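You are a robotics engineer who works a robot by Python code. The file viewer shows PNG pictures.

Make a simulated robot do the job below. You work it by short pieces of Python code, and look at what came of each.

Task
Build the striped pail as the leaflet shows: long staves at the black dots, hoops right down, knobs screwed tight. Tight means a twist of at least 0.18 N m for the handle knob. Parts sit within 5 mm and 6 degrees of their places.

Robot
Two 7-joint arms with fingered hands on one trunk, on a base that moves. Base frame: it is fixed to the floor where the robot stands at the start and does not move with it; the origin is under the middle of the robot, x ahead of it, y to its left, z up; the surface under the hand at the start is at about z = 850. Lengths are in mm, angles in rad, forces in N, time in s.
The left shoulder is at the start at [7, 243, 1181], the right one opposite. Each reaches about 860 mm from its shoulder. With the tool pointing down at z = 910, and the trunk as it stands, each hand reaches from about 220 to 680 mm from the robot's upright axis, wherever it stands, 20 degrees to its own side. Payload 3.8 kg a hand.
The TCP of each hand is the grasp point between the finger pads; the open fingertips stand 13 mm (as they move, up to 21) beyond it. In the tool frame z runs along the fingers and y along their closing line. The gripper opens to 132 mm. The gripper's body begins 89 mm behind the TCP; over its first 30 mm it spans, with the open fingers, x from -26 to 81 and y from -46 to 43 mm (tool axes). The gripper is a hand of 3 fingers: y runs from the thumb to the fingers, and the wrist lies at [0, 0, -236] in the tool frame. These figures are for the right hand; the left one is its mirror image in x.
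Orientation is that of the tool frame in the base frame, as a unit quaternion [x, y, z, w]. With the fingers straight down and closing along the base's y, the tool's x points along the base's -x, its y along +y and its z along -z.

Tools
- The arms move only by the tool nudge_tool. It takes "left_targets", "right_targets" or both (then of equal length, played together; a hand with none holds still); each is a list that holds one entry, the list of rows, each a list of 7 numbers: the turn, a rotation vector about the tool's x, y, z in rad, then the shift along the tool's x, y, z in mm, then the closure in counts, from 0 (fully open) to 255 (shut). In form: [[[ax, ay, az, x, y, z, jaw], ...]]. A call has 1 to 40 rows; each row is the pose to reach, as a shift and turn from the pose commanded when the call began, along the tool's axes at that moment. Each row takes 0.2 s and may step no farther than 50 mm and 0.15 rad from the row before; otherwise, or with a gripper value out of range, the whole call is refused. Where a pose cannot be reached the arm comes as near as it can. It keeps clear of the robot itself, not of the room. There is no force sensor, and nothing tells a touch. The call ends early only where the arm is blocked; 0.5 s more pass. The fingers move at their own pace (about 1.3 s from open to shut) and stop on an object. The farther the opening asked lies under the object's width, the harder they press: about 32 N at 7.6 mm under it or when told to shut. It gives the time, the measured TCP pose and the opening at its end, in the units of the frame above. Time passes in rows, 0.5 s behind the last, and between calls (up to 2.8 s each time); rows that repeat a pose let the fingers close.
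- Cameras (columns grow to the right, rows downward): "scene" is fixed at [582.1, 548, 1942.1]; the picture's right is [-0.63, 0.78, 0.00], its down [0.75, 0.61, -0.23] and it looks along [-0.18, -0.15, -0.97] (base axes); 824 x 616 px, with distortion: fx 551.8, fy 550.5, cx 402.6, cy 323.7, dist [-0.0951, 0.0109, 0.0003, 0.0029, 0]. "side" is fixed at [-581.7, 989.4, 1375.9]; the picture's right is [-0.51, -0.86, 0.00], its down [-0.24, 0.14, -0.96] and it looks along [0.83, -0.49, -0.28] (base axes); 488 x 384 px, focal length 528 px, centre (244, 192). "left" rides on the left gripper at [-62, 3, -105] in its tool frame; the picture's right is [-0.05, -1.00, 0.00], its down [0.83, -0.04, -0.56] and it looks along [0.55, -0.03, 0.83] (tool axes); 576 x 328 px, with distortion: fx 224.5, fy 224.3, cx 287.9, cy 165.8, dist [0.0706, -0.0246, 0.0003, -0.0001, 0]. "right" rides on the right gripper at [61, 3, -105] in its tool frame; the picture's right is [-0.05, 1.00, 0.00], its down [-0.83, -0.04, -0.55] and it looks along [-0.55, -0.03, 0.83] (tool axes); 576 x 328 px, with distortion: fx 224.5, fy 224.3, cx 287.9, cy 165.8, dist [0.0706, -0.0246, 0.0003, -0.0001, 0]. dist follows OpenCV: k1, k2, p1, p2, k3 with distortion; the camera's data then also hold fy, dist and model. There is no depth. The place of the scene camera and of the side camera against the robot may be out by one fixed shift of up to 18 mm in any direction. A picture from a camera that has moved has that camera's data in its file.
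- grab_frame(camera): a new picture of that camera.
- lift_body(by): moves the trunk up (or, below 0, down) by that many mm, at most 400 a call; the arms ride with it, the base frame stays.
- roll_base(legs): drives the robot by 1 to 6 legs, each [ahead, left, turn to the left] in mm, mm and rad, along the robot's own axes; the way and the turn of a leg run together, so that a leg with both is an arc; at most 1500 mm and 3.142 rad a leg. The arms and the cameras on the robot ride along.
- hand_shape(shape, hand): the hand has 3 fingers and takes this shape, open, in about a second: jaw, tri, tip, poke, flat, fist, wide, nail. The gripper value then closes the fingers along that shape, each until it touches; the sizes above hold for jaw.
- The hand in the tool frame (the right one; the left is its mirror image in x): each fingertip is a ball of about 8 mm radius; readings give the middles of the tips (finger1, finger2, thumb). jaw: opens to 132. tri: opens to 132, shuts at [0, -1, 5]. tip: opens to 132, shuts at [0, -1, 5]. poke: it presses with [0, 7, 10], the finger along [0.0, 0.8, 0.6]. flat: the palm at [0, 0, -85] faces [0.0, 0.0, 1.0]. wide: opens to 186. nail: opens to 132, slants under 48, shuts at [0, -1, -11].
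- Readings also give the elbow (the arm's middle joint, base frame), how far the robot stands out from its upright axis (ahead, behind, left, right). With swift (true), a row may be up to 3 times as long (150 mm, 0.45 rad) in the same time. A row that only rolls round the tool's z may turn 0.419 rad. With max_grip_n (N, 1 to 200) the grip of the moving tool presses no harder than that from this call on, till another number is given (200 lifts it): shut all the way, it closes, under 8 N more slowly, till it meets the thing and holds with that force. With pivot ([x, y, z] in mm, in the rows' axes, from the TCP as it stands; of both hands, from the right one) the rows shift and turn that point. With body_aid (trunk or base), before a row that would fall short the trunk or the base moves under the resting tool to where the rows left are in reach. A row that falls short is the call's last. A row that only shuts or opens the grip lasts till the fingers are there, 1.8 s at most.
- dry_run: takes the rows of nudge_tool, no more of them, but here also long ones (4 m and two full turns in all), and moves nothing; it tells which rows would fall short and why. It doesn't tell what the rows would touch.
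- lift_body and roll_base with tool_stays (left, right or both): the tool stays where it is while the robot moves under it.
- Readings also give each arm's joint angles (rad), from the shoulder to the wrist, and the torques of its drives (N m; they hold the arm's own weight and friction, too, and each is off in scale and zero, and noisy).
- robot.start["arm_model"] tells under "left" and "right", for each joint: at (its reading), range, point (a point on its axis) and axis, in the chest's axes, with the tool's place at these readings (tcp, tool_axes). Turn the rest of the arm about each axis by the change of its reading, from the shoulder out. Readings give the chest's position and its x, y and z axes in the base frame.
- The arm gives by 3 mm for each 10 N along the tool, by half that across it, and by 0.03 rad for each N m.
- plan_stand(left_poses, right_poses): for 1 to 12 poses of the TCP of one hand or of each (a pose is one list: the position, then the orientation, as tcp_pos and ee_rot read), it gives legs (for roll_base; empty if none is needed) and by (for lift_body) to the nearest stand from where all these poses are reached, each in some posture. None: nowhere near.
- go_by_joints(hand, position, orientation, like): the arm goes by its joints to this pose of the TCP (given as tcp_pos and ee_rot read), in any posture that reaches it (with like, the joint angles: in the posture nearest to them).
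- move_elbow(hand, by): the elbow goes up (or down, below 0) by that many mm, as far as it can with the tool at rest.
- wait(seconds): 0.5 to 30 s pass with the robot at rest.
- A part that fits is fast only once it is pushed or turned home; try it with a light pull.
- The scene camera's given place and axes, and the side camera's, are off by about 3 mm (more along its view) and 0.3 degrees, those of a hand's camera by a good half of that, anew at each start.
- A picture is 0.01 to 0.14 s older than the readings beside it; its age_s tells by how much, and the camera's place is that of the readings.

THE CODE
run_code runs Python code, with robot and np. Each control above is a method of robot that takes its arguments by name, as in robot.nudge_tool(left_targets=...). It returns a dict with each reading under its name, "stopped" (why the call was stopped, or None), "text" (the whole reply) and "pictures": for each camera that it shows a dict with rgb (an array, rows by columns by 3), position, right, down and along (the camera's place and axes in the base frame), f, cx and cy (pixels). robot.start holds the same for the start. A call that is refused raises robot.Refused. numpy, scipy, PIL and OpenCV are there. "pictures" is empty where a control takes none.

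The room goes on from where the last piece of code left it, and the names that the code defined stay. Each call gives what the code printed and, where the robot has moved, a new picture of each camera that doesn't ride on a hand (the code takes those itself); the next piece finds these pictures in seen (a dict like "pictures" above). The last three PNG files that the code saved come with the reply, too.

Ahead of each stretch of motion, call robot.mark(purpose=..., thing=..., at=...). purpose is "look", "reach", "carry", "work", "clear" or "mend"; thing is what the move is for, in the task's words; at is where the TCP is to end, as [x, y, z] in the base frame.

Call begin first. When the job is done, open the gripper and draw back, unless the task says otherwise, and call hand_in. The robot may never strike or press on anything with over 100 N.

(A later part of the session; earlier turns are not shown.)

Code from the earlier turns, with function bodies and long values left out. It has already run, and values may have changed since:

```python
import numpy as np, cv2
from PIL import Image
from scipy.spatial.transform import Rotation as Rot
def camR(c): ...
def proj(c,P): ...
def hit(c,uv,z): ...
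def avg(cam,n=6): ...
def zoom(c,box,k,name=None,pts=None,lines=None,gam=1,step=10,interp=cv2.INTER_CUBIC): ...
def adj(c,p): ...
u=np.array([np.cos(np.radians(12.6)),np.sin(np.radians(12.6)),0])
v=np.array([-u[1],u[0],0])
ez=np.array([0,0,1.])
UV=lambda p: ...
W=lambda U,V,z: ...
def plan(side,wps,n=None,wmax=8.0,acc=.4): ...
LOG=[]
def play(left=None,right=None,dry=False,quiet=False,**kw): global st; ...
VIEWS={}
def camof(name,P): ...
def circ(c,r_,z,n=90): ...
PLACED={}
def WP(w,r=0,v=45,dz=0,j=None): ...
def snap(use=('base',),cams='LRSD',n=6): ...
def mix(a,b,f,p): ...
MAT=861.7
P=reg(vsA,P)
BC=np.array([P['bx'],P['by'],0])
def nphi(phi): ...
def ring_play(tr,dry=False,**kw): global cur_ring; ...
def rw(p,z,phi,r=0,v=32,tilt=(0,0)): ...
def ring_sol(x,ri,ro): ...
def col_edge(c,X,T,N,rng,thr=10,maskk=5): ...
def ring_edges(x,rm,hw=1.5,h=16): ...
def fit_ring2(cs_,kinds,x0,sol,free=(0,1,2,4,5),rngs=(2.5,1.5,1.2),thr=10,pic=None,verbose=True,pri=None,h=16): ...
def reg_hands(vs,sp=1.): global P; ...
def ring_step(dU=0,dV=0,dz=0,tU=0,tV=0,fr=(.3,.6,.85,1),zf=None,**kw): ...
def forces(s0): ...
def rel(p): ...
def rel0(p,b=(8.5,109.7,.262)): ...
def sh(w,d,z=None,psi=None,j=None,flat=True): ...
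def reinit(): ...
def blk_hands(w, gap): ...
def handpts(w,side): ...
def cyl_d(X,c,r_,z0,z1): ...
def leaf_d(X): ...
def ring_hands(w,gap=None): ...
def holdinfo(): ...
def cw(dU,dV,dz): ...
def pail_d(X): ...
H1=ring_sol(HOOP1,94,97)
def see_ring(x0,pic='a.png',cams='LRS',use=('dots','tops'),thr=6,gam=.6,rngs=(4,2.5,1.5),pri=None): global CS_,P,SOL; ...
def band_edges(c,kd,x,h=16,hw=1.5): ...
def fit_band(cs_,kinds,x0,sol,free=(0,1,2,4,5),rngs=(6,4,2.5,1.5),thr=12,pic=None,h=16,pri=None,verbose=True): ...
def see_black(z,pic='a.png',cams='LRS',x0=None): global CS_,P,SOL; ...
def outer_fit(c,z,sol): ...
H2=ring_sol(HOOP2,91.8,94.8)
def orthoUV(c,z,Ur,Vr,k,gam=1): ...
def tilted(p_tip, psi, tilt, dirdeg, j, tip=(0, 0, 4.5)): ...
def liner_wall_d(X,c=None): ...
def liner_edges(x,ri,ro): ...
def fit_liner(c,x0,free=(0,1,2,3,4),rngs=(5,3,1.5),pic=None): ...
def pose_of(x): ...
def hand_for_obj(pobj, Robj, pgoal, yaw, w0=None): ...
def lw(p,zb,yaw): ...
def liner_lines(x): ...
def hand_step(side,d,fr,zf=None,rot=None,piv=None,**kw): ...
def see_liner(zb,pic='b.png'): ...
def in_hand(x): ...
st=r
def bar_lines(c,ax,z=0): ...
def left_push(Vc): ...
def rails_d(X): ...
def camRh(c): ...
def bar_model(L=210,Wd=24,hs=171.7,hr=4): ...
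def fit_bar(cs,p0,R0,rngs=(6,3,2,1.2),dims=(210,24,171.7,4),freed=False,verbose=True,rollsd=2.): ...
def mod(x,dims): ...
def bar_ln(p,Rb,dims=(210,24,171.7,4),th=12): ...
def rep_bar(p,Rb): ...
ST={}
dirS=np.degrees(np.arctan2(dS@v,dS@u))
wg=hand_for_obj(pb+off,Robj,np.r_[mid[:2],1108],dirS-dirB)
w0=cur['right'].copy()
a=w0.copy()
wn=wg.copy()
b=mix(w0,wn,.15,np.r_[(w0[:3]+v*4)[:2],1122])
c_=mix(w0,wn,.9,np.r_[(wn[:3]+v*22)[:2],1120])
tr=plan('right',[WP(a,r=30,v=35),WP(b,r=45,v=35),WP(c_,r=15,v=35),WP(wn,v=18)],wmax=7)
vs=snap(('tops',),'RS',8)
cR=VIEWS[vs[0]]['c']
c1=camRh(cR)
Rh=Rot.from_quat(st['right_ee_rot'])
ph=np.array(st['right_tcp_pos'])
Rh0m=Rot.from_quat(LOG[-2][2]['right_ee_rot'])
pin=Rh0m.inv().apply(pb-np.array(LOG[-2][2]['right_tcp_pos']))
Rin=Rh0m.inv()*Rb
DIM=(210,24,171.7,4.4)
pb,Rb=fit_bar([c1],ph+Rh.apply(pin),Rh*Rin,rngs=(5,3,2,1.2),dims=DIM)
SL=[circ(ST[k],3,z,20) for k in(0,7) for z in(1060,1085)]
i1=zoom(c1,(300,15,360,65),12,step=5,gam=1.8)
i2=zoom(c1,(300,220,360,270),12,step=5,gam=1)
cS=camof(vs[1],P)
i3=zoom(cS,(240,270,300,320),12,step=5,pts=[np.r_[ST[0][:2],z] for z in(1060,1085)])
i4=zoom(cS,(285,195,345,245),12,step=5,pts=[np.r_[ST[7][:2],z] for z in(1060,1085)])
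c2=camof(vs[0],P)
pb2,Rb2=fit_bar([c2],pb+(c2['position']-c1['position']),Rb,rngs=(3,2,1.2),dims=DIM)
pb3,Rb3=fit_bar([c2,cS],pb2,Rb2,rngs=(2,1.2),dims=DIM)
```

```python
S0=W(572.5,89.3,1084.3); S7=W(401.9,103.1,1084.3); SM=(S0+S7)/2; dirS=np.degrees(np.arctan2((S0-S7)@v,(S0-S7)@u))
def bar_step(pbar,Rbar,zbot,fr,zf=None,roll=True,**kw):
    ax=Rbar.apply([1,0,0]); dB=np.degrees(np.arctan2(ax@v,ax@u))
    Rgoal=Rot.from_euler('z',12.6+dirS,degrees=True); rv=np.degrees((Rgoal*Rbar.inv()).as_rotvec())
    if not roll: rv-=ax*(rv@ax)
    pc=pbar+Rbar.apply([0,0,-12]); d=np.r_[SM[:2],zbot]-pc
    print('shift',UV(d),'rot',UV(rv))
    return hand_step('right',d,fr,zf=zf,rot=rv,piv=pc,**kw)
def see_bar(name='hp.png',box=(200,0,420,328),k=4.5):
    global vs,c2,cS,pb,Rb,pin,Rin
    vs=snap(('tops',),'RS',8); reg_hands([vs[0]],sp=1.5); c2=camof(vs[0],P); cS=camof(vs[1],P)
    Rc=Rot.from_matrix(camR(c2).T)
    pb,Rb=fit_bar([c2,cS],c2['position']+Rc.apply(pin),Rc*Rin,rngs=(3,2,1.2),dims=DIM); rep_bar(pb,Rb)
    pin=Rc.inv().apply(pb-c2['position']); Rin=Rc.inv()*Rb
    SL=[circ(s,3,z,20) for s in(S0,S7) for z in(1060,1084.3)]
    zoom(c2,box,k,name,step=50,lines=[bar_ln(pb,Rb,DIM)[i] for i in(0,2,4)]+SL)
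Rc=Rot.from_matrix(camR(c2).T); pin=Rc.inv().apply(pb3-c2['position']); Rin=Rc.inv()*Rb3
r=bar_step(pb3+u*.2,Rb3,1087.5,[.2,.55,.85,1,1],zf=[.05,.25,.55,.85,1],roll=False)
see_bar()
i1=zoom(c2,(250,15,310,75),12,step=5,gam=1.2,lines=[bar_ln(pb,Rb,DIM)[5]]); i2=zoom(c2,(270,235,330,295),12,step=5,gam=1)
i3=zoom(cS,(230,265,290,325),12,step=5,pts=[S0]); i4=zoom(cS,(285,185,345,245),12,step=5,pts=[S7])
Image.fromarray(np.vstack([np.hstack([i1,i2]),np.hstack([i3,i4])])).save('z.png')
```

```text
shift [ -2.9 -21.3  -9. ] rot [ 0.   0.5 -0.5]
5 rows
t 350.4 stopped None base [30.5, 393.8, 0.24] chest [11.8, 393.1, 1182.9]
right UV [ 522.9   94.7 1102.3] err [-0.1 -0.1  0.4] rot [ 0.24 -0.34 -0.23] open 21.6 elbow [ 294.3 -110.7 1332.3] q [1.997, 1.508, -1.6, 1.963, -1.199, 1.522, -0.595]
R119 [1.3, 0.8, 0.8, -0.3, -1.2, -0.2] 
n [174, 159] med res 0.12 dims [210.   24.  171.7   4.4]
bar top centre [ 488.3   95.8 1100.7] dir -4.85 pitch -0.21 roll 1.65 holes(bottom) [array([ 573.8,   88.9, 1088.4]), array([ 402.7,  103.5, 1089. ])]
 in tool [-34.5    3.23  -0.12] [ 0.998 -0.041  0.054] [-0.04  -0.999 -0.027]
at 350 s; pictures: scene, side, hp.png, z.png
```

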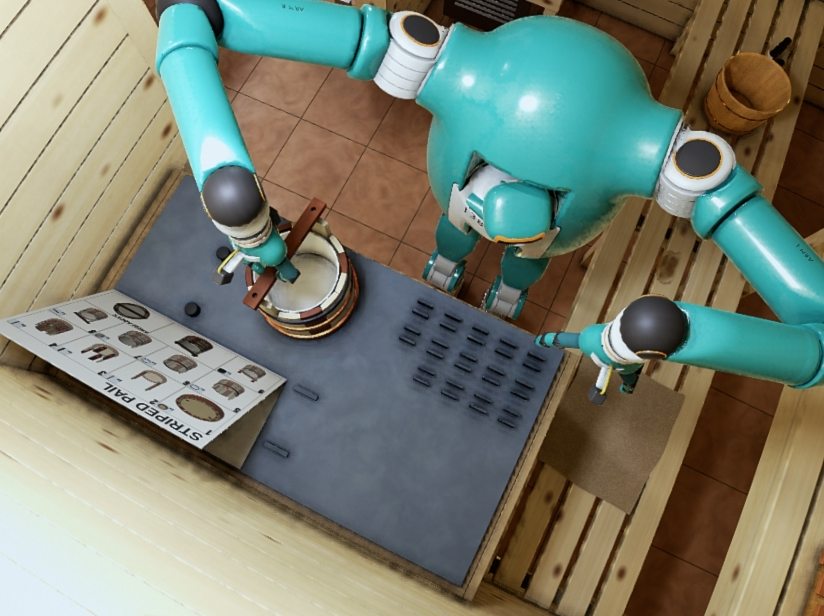

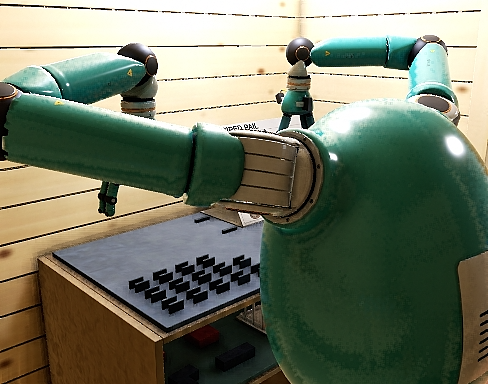

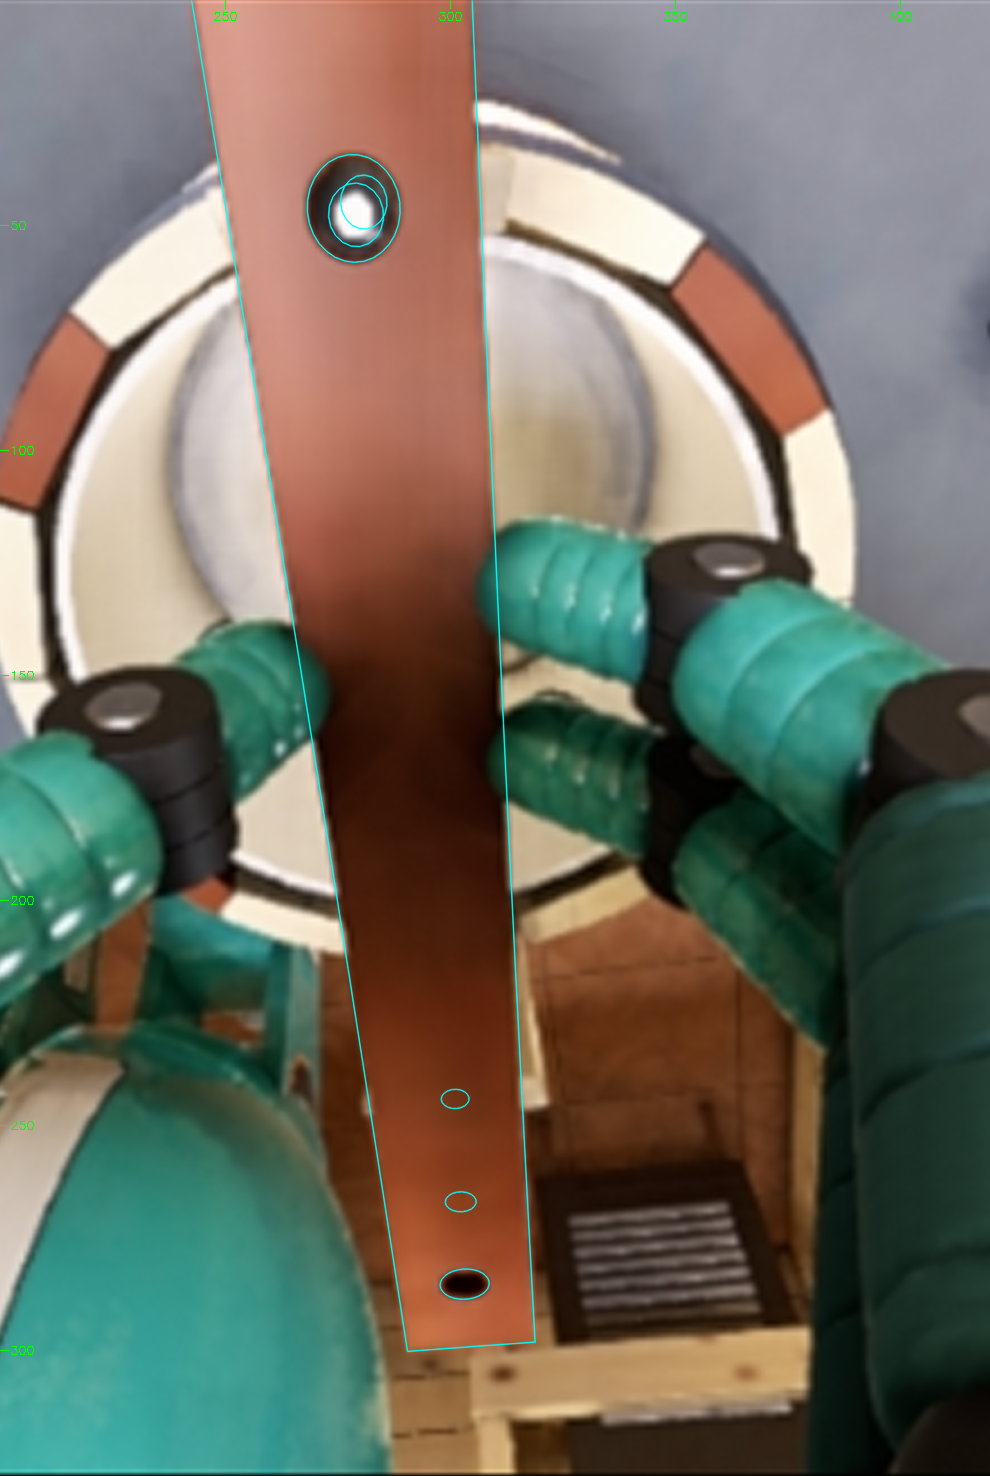

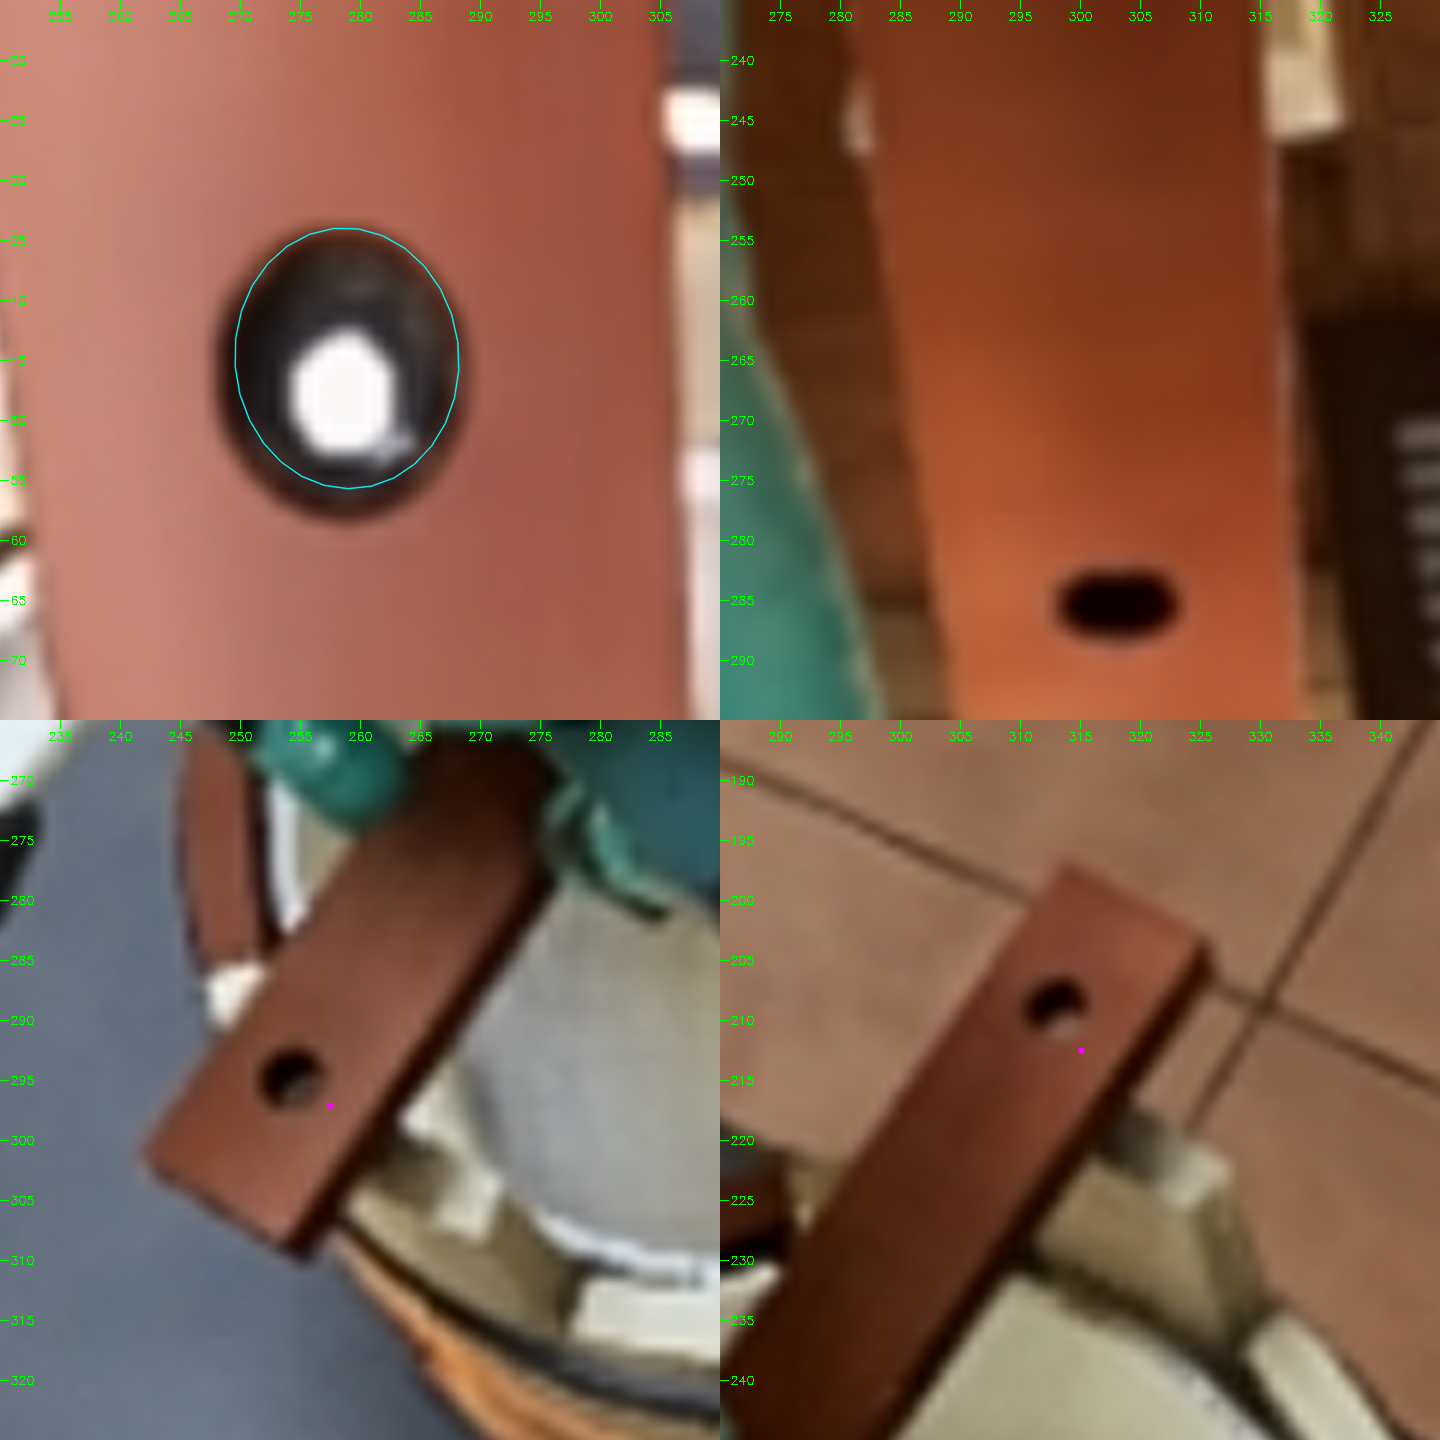

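```python
s0=dict(st)
r=hand_step('right',-u*1.3+ez*(-12.5),[.7,1,1,1,1],zf=[.05,.2,.42,.7,1],rot=np.array([0,0,.15]),piv=pb)
forces(s0)
see_bar()
i1=zoom(c2,(250,15,310,75),12,step=5,gam=1.2,lines=[bar_ln(pb,Rb,DIM)[5]]); i2=zoom(c2,(270,235,330,295),12,step=5,gam=1)
i3=zoom(cS,(230,265,290,325),12,step=5,pts=[S0]); i4=zoom(cS,(285,185,345,245),12,step=5,pts=[S7])
Image.fromarray(np.vstack([np.hstack([i1,i2]),np.hstack([i3,i4])])).save('z.png')
```

```text
5 rows
t 351.8 stopped None base [30.5, 393.8, 0.24] chest [11.8, 393.2, 1182.9]
right UV [ 520.8   94.6 1090.6] err [-0.9 -0.5  1.2] rot [ 0.24 -0.34 -0.38] open 22.0 elbow [ 294.7 -109.7 1328.8] q [1.972, 1.51, -1.606, 1.986, -1.22, 1.494, -0.585]
dF {'left': array([ 0. , -0.1, -0.2]), 'right': array([ 0. ,  0. , -0.8])} z err [np.float64(1.4), np.float64(1.2)]
R120 [2.0, 1.0, 0.4, -0.4, -1.2, -0.2] 
n [175, 158] med res 0.12 dims [210.   24.  171.7   4.4]
bar top centre [ 487.4   96.5 1088.7] dir -5.09 pitch -1.04 roll 2.06 holes(bottom) [array([ 572.7,   89.3, 1075.2]), array([ 401.7,  104.5, 1078.3])]
 in tool [-33.43   2.3    0.18] [ 0.997 -0.037  0.068] [-0.035 -0.999 -0.034]
at 352 s; pictures: scene, side, hp.png, z.png
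```

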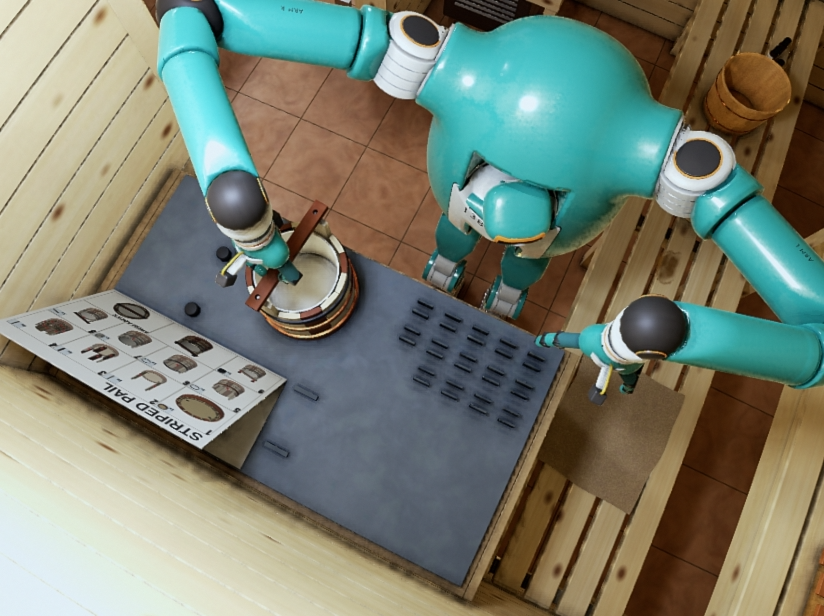

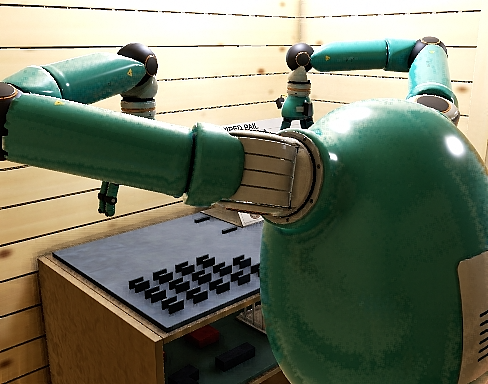

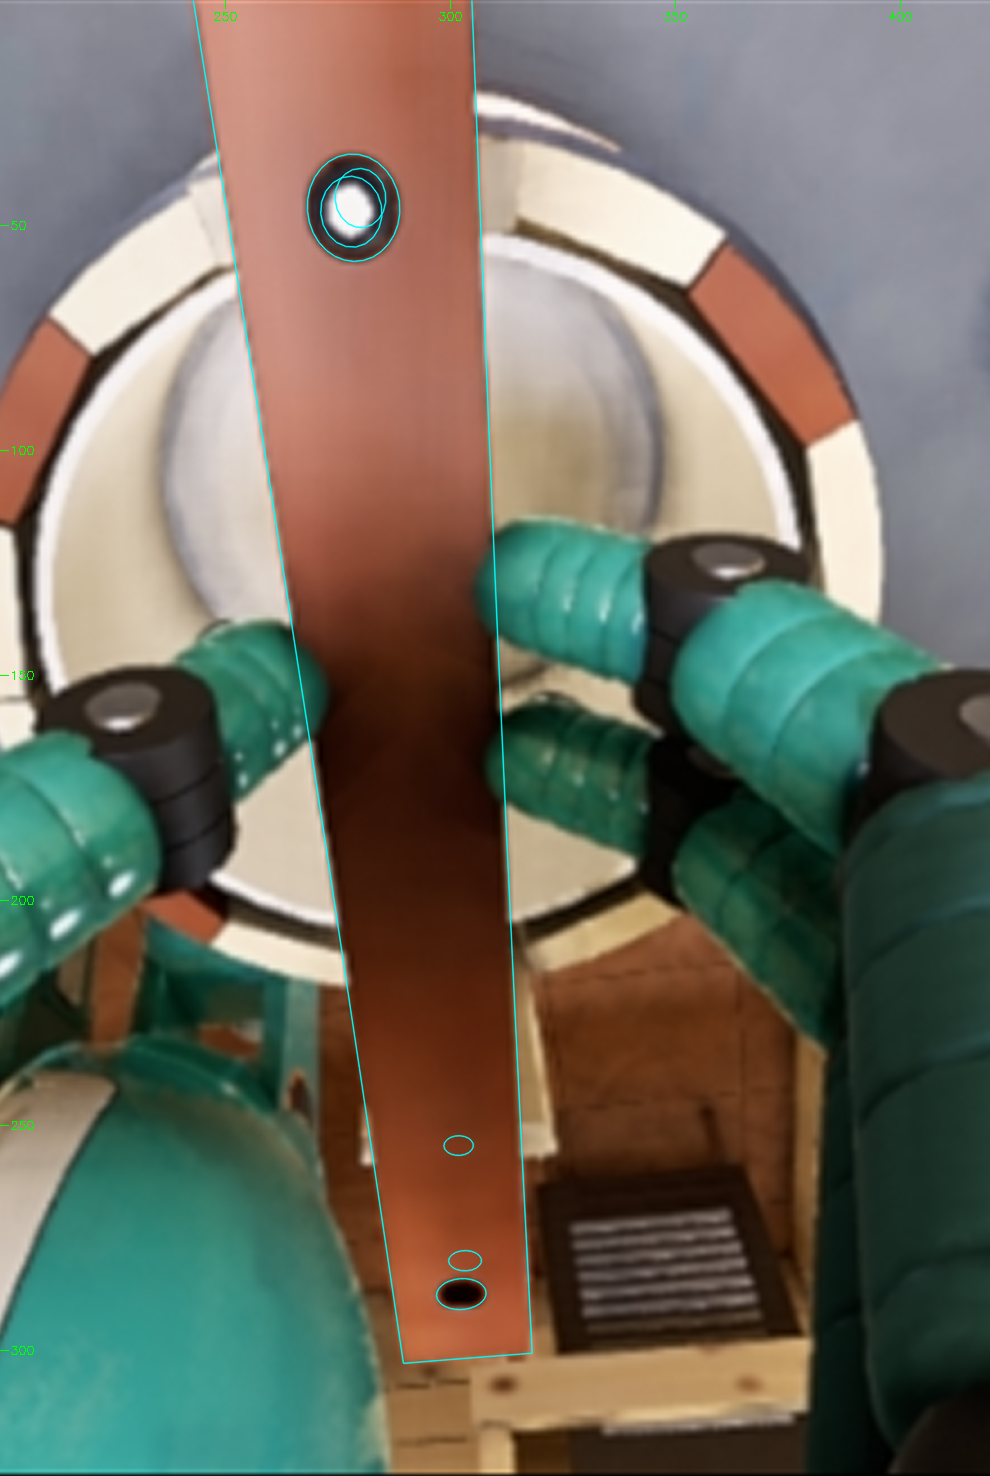

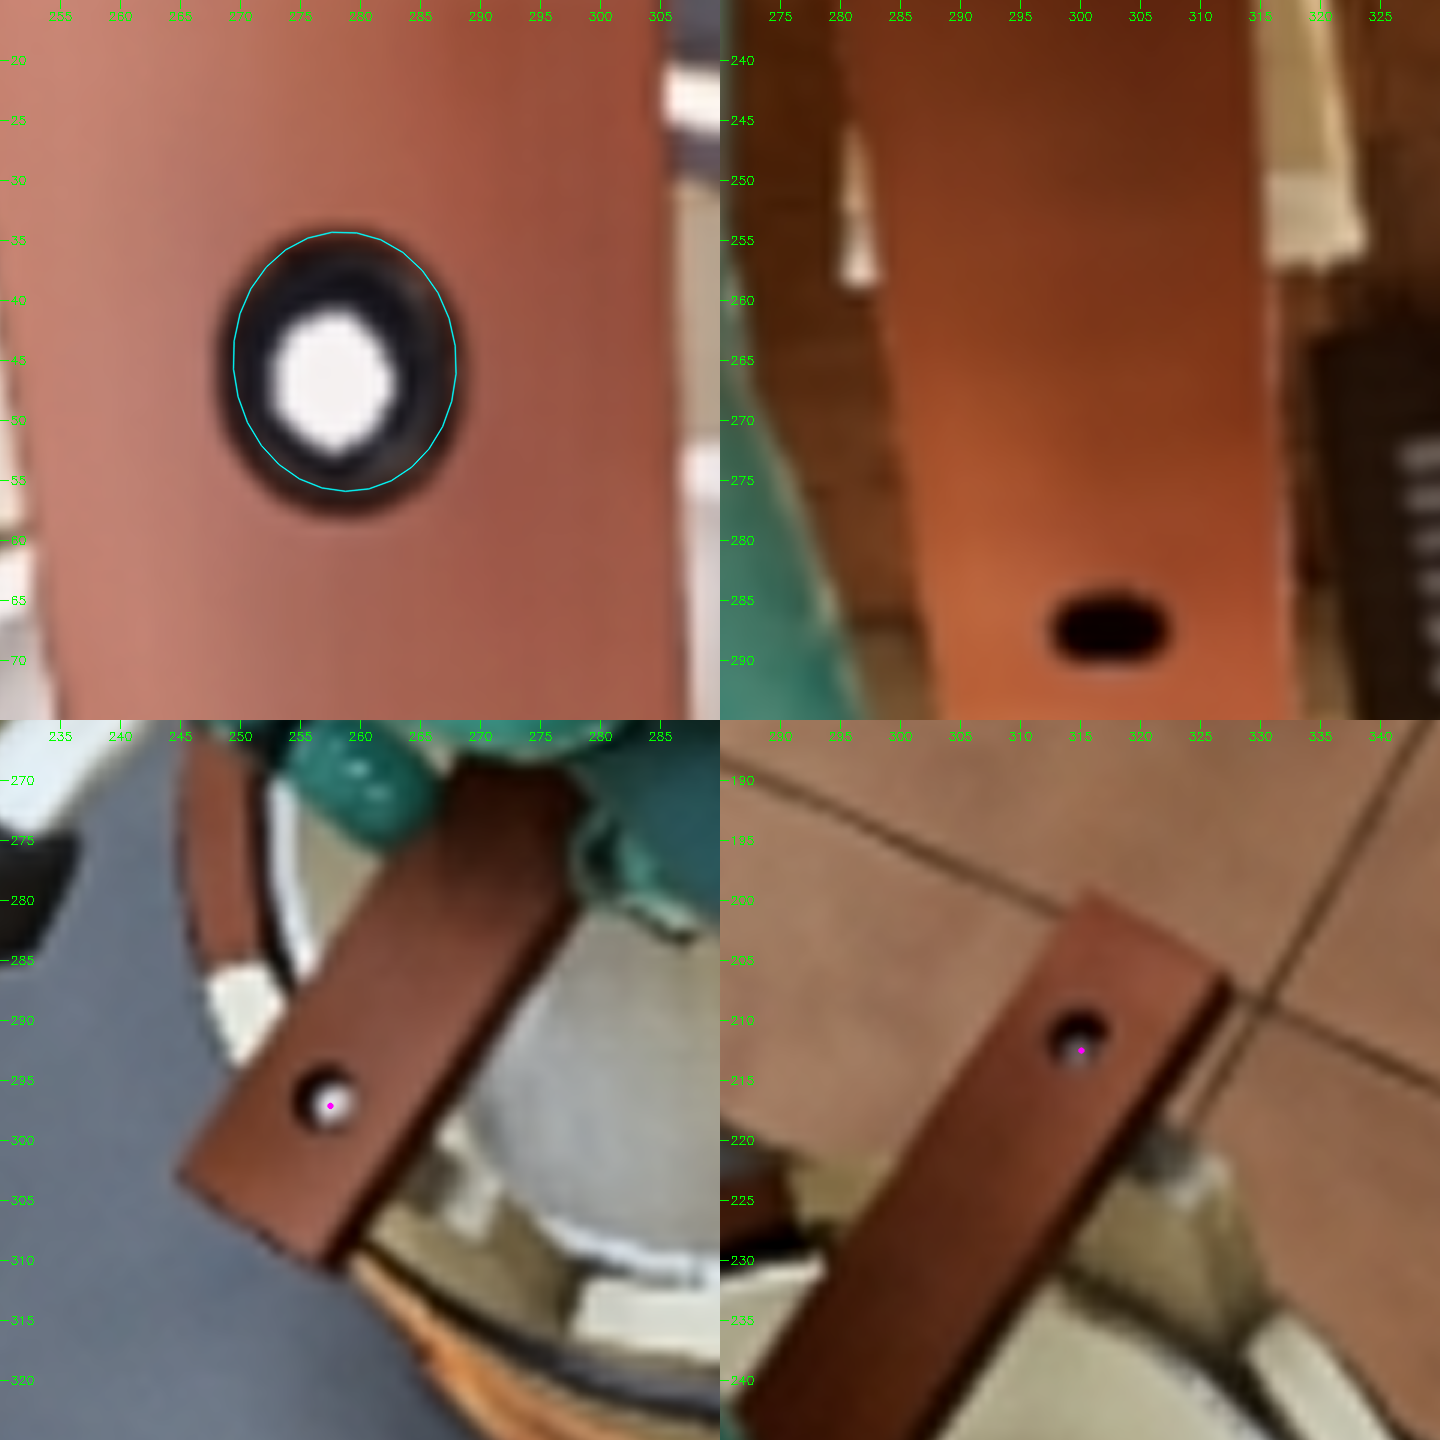

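```python
r=bar_step(pb,Rb,1059.5,[.7,1,1,1,1],zf=[.1,.35,.65,.88,1],roll=False)
forces(s0)
see_bar()
i1=zoom(c2,(250,15,310,75),12,step=5,gam=1.2,lines=[bar_ln(pb,Rb,DIM)[5]]); i2=zoom(c2,(270,255,330,315),12,step=5,gam=1)
i3=zoom(cS,(230,265,290,325),12,step=5,pts=[S0]); i4=zoom(cS,(285,185,345,245),12,step=5,pts=[S7])
Image.fromarray(np.vstack([np.hstack([i1,i2]),np.hstack([i3,i4])])).save('z.png')
```

```text
shift [  0.   -0.7 -17.2] rot [-0.1 -1.   0.4]
5 rows
t 353.2 stopped None base [30.5, 393.8, 0.24] chest [10.0, 393.0, 1184.1]
right UV [ 520.6   95.  1074.6] err [-1.   0.4  1.8] rot [ 0.15 -0.44 -0.25] open 21.9 elbow [ 291.7 -115.4 1322. ] q [1.943, 1.52, -1.611, 2.026, -1.262, 1.449, -0.574]
dF {'left': array([ 0.5, -0.3, -1. ]), 'right': array([-0.3, -0.2, -3.1])} z err [np.float64(1.3), np.float64(1.8)]
R121 [1.8, 0.9, 0.5, -0.2, -2.3, -0.1] 
n [167, 147] med res 0.17 dims [210.   24.  171.7   4.4]
bar top centre [ 486.    96.  1072.2] dir -4.46 pitch -0.15 roll 0.81 holes(bottom) [array([ 571.6,   89.5, 1059.9]), array([ 400.4,  102.8, 1060.4])]
 in tool [-34.51   3.08   0.01] [ 0.997 -0.038  0.073] [-0.037 -0.999 -0.014]
at 353 s; pictures: scene, side, hp.png, z.png
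```

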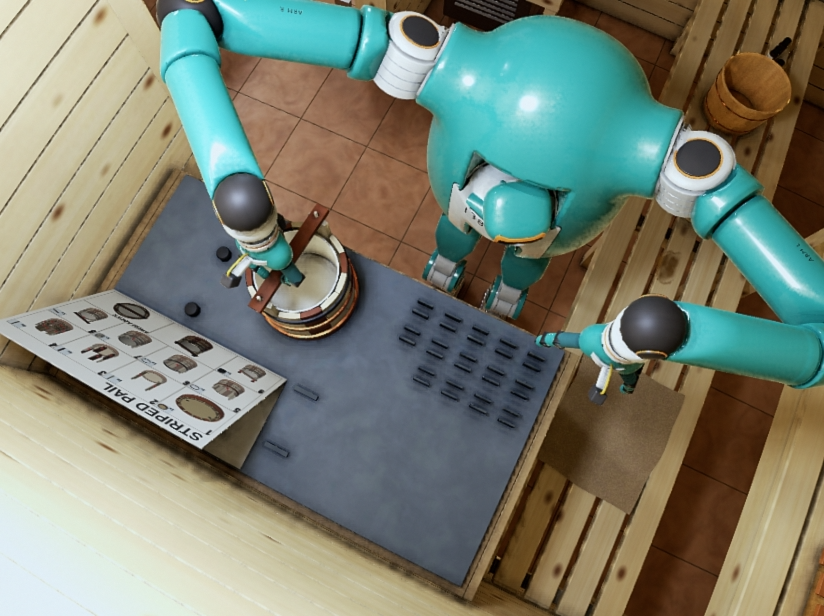

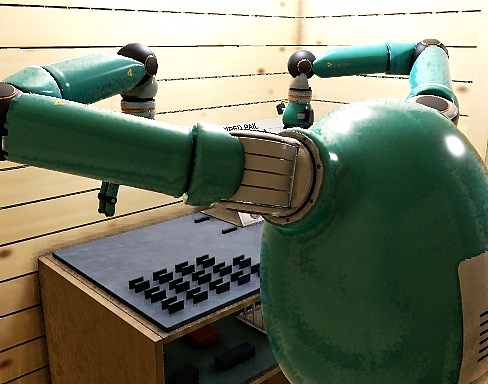

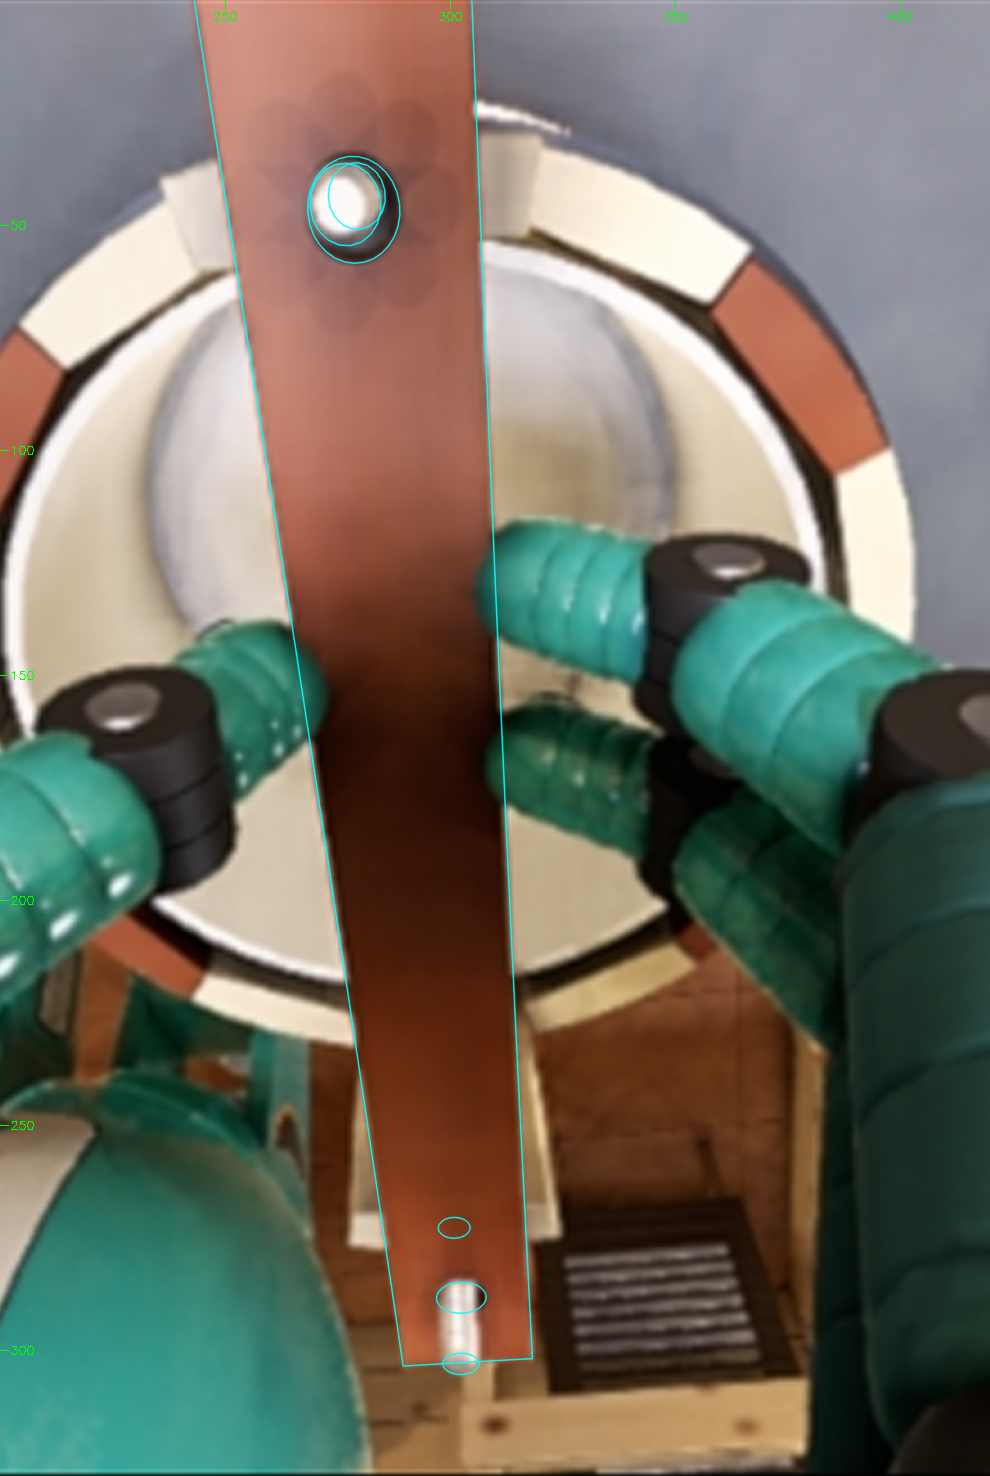

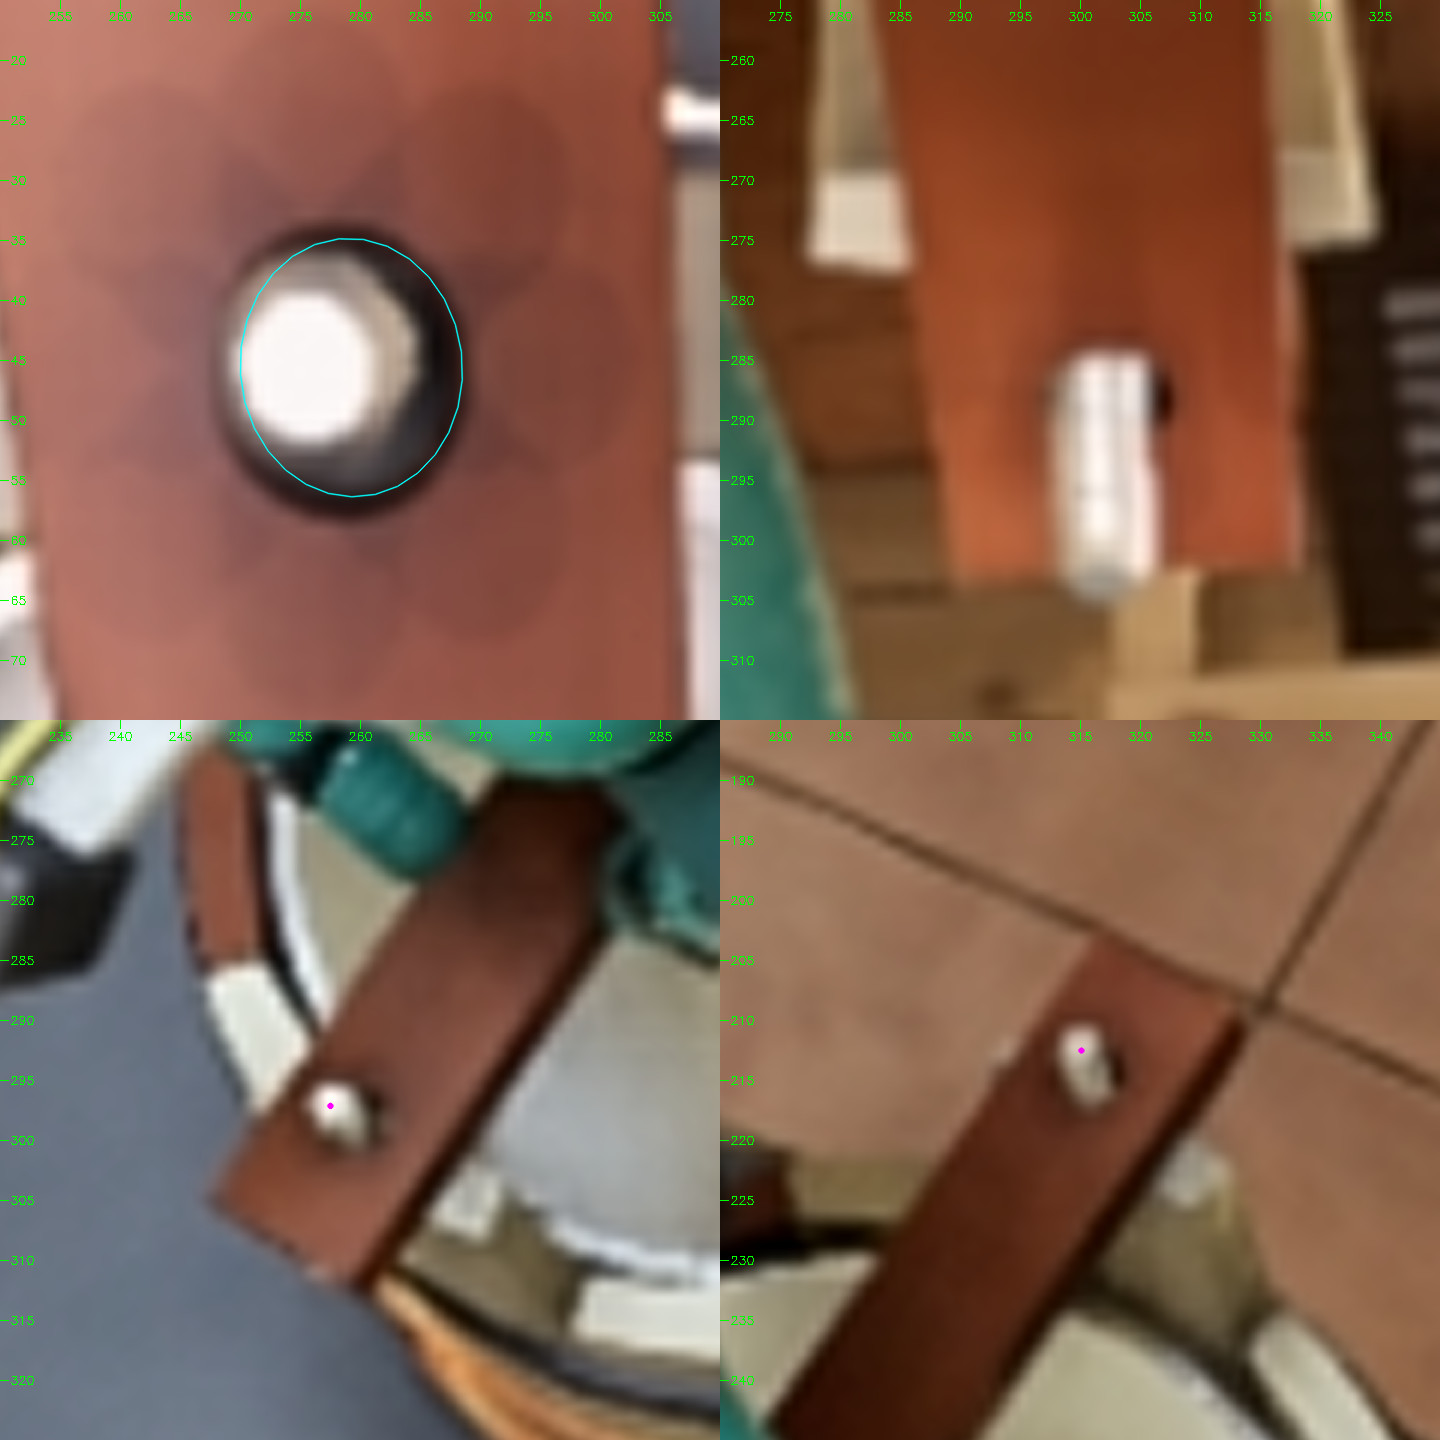

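```python
prev=None
for t,c_,r_ in LOG[-45:]:
    q7=r_['right_joint angles'][6]
    print(t,round(q7,3),'' if prev is None else round(q7-prev,3),r_['right_joint torques'][6],'| L',r_['left_joint torques'][6]); prev=q7
cS=camof(vs[1],P); c118=camof('R118',P)
cSa=adj(avg('scene',8),np.array([P['cS%d'%i] for i in range(6)]))
i1=zoom(c118,(420,50,470,100),14,step=5,gam=.6); i2=zoom(cSa,(177,295,207,325),23.34,step=5,gam=.6)
i3=zoom(camof('S118',P),(209,239,239,269),23.34,step=5,gam=.6); i4=zoom(c2,(450,50,500,100),14,step=5,gam=.6)
Image.fromarray(np.vstack([np.hstack([i1,i2[:700,:700]]),np.hstack([i3[:700,:700],i4])])).save('z.png')
print([n for n in VIEWS if n[0]=='R'][-40:])
```

```text
237.3 -0.033  0.19 | L -0.09
241.6 -0.037 -0.004 0.15 | L -0.02
243.3 -0.037 0.0 0.13 | L -0.13
244.4 -0.037 0.0 0.2 | L -0.07
245.7 -0.037 0.0 0.16 | L -0.06
247.0 -0.037 0.0 0.15 | L -0.09
249.1 -0.552 -0.515 0.22 | L -0.08
255.2 -2.204 -1.652 0.12 | L -0.11
256.2 -2.161 0.043 0.09 | L -0.05
257.9 -2.147 0.014 0.1 | L -0.1
262.0 -0.745 1.402 0.14 | L -0.1
264.1 -0.681 0.064 0.16 | L 0.02
265.6 -0.684 -0.003 0.12 | L -0.02
267.4 -0.658 0.026 0.2 | L -0.03
268.2 -0.656 0.002 0.19 | L 0.03
271.6 -0.26 0.396 0.12 | L -0.09
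288.9 2.11 2.37 0.16 | L -0.06
290.1 2.115 0.005 0.21 | L -0.04
291.8 2.157 0.042 0.21 | L -0.14
296.5 1.948 -0.209 0.17 | L -0.17
298.0 1.962 0.014 0.11 | L -0.23
299.2 1.96 -0.002 0.22 | L -0.16
300.8 1.969 0.009 0.22 | L -0.23
302.3 1.976 0.007 0.23 | L -0.17
303.4 1.963 -0.013 0.21 | L -0.2
304.9 1.96 -0.003 0.21 | L -0.22
310.7 2.004 0.044 0.16 | L -0.11
313.2 2.009 0.005 0.24 | L -0.1
315.1 2.0 -0.009 0.2 | L -0.11
319.1 1.55 -0.45 0.22 | L -0.11
321.5 1.566 0.016 0.17 | L -0.1
322.8 1.557 -0.009 0.16 | L -0.08
324.1 1.62 0.063 0.21 | L -0.09
326.0 1.721 0.101 0.1 | L -0.08
329.4 1.733 0.012 0.11 | L -0.09
332.3 1.389 -0.344 0.18 | L -0.14
335.1 1.477 0.088 0.17 | L -0.09
338.3 1.429 -0.048 0.21 | L -0.08
341.1 1.431 0.002 0.13 | L -0.04
344.1 1.438 0.007 0.06 | L -0.13
345.2 1.415 -0.023 0.12 | L -0.07
349.3 -0.55 -1.965 0.2 | L -0.1
350.4 -0.595 -0.045 0.19 | L -0.08
351.8 -0.585 0.01 0.17 | L -0.09
353.2 -0.574 0.011 0.12 | L -0.08
['R82', 'R83', 'R84', 'R85', 'R86', 'R87', 'R88', 'R89', 'R90', 'R91', 'R92', 'R93', 'R94', 'R95', 'R96', 'R97', 'R98', 'R99', 'R100', 'R101', 'R102', 'R103', 'R104', 'R105', 'R106', 'R107', 'R108', 'R109', 'R110', 'R111', 'R112', 'R113', 'R114', 'R115', 'R116', 'R117', 'R118', 'R119', 'R120', 'R121']
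at 353 s; pictures: z.png
```

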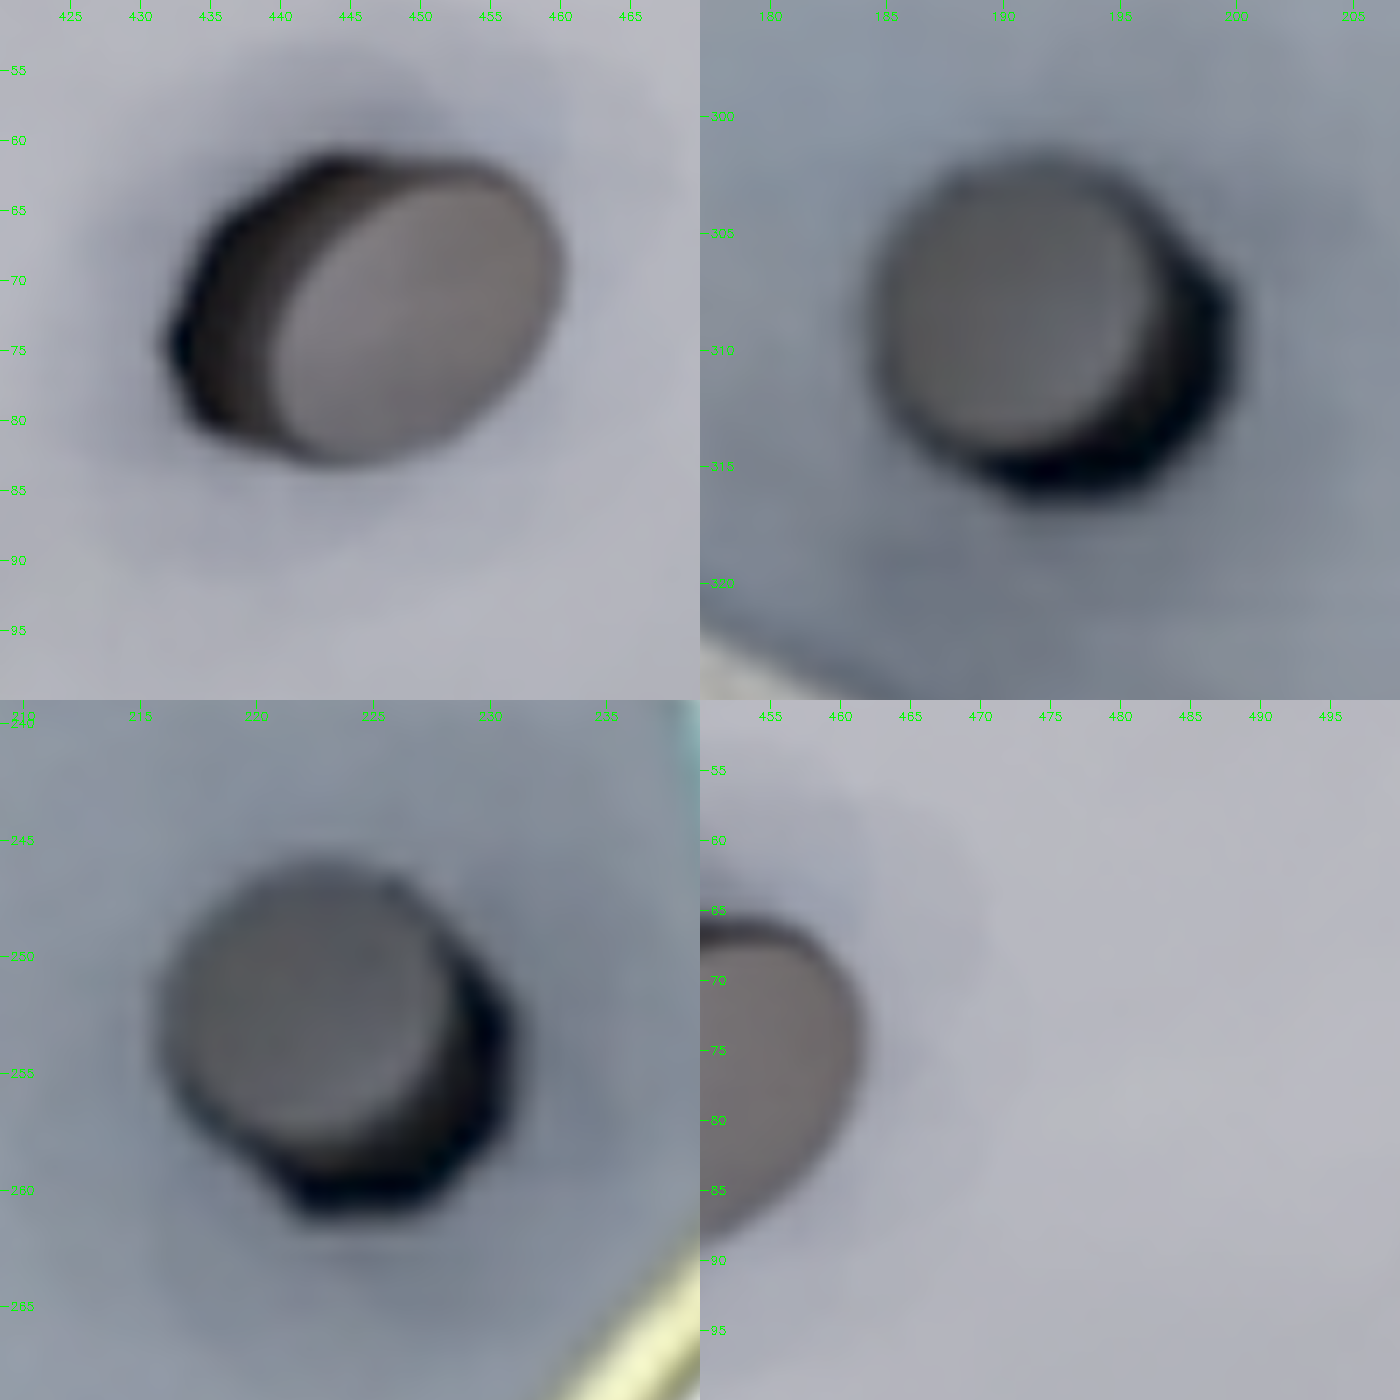

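```python
g=robot.grab_frame(camera='right'); print([k for k in g.keys()])
K={1:W(493,-102,MAT+20),2:W(625,-100,MAT+20)}
cand=[]
for n_ in VIEWS:
    if n_[0] in 'RL':
        c=camof(n_,P)
        for k in K:
            uv=proj(c,K[k]); d=np.linalg.norm(K[k]-c['position'])
            if 15<uv[0]<560 and 15<uv[1]<313: cand.append((d,n_,k,uv))
cand.sort(key=lambda x:x[0])
ims=[]
for d,n_,k,uv in cand[:24]:
    c=camof(n_,P); h=int(224*30/d*1.0)+3
    im=cv2.resize(zoom(c,(uv[0]-h,uv[1]-h,uv[0]+h,uv[1]+h),8,step=0,gam=.6),(300,300)); cv2.putText(im,'%s K%d d%d'%(n_,k,d),(3,14),0,.5,(0,255,0),1); ims.append(im)
while len(ims)%6: ims.append(np.zeros_like(ims[0]))
Image.fromarray(np.vstack([np.hstack(ims[i:i+6]) for i in range(0,len(ims),6)])).save('z.png')
```

```text
['stopped', 'text', 'taken', 'pictures']
at 353 s; pictures: z.png
```

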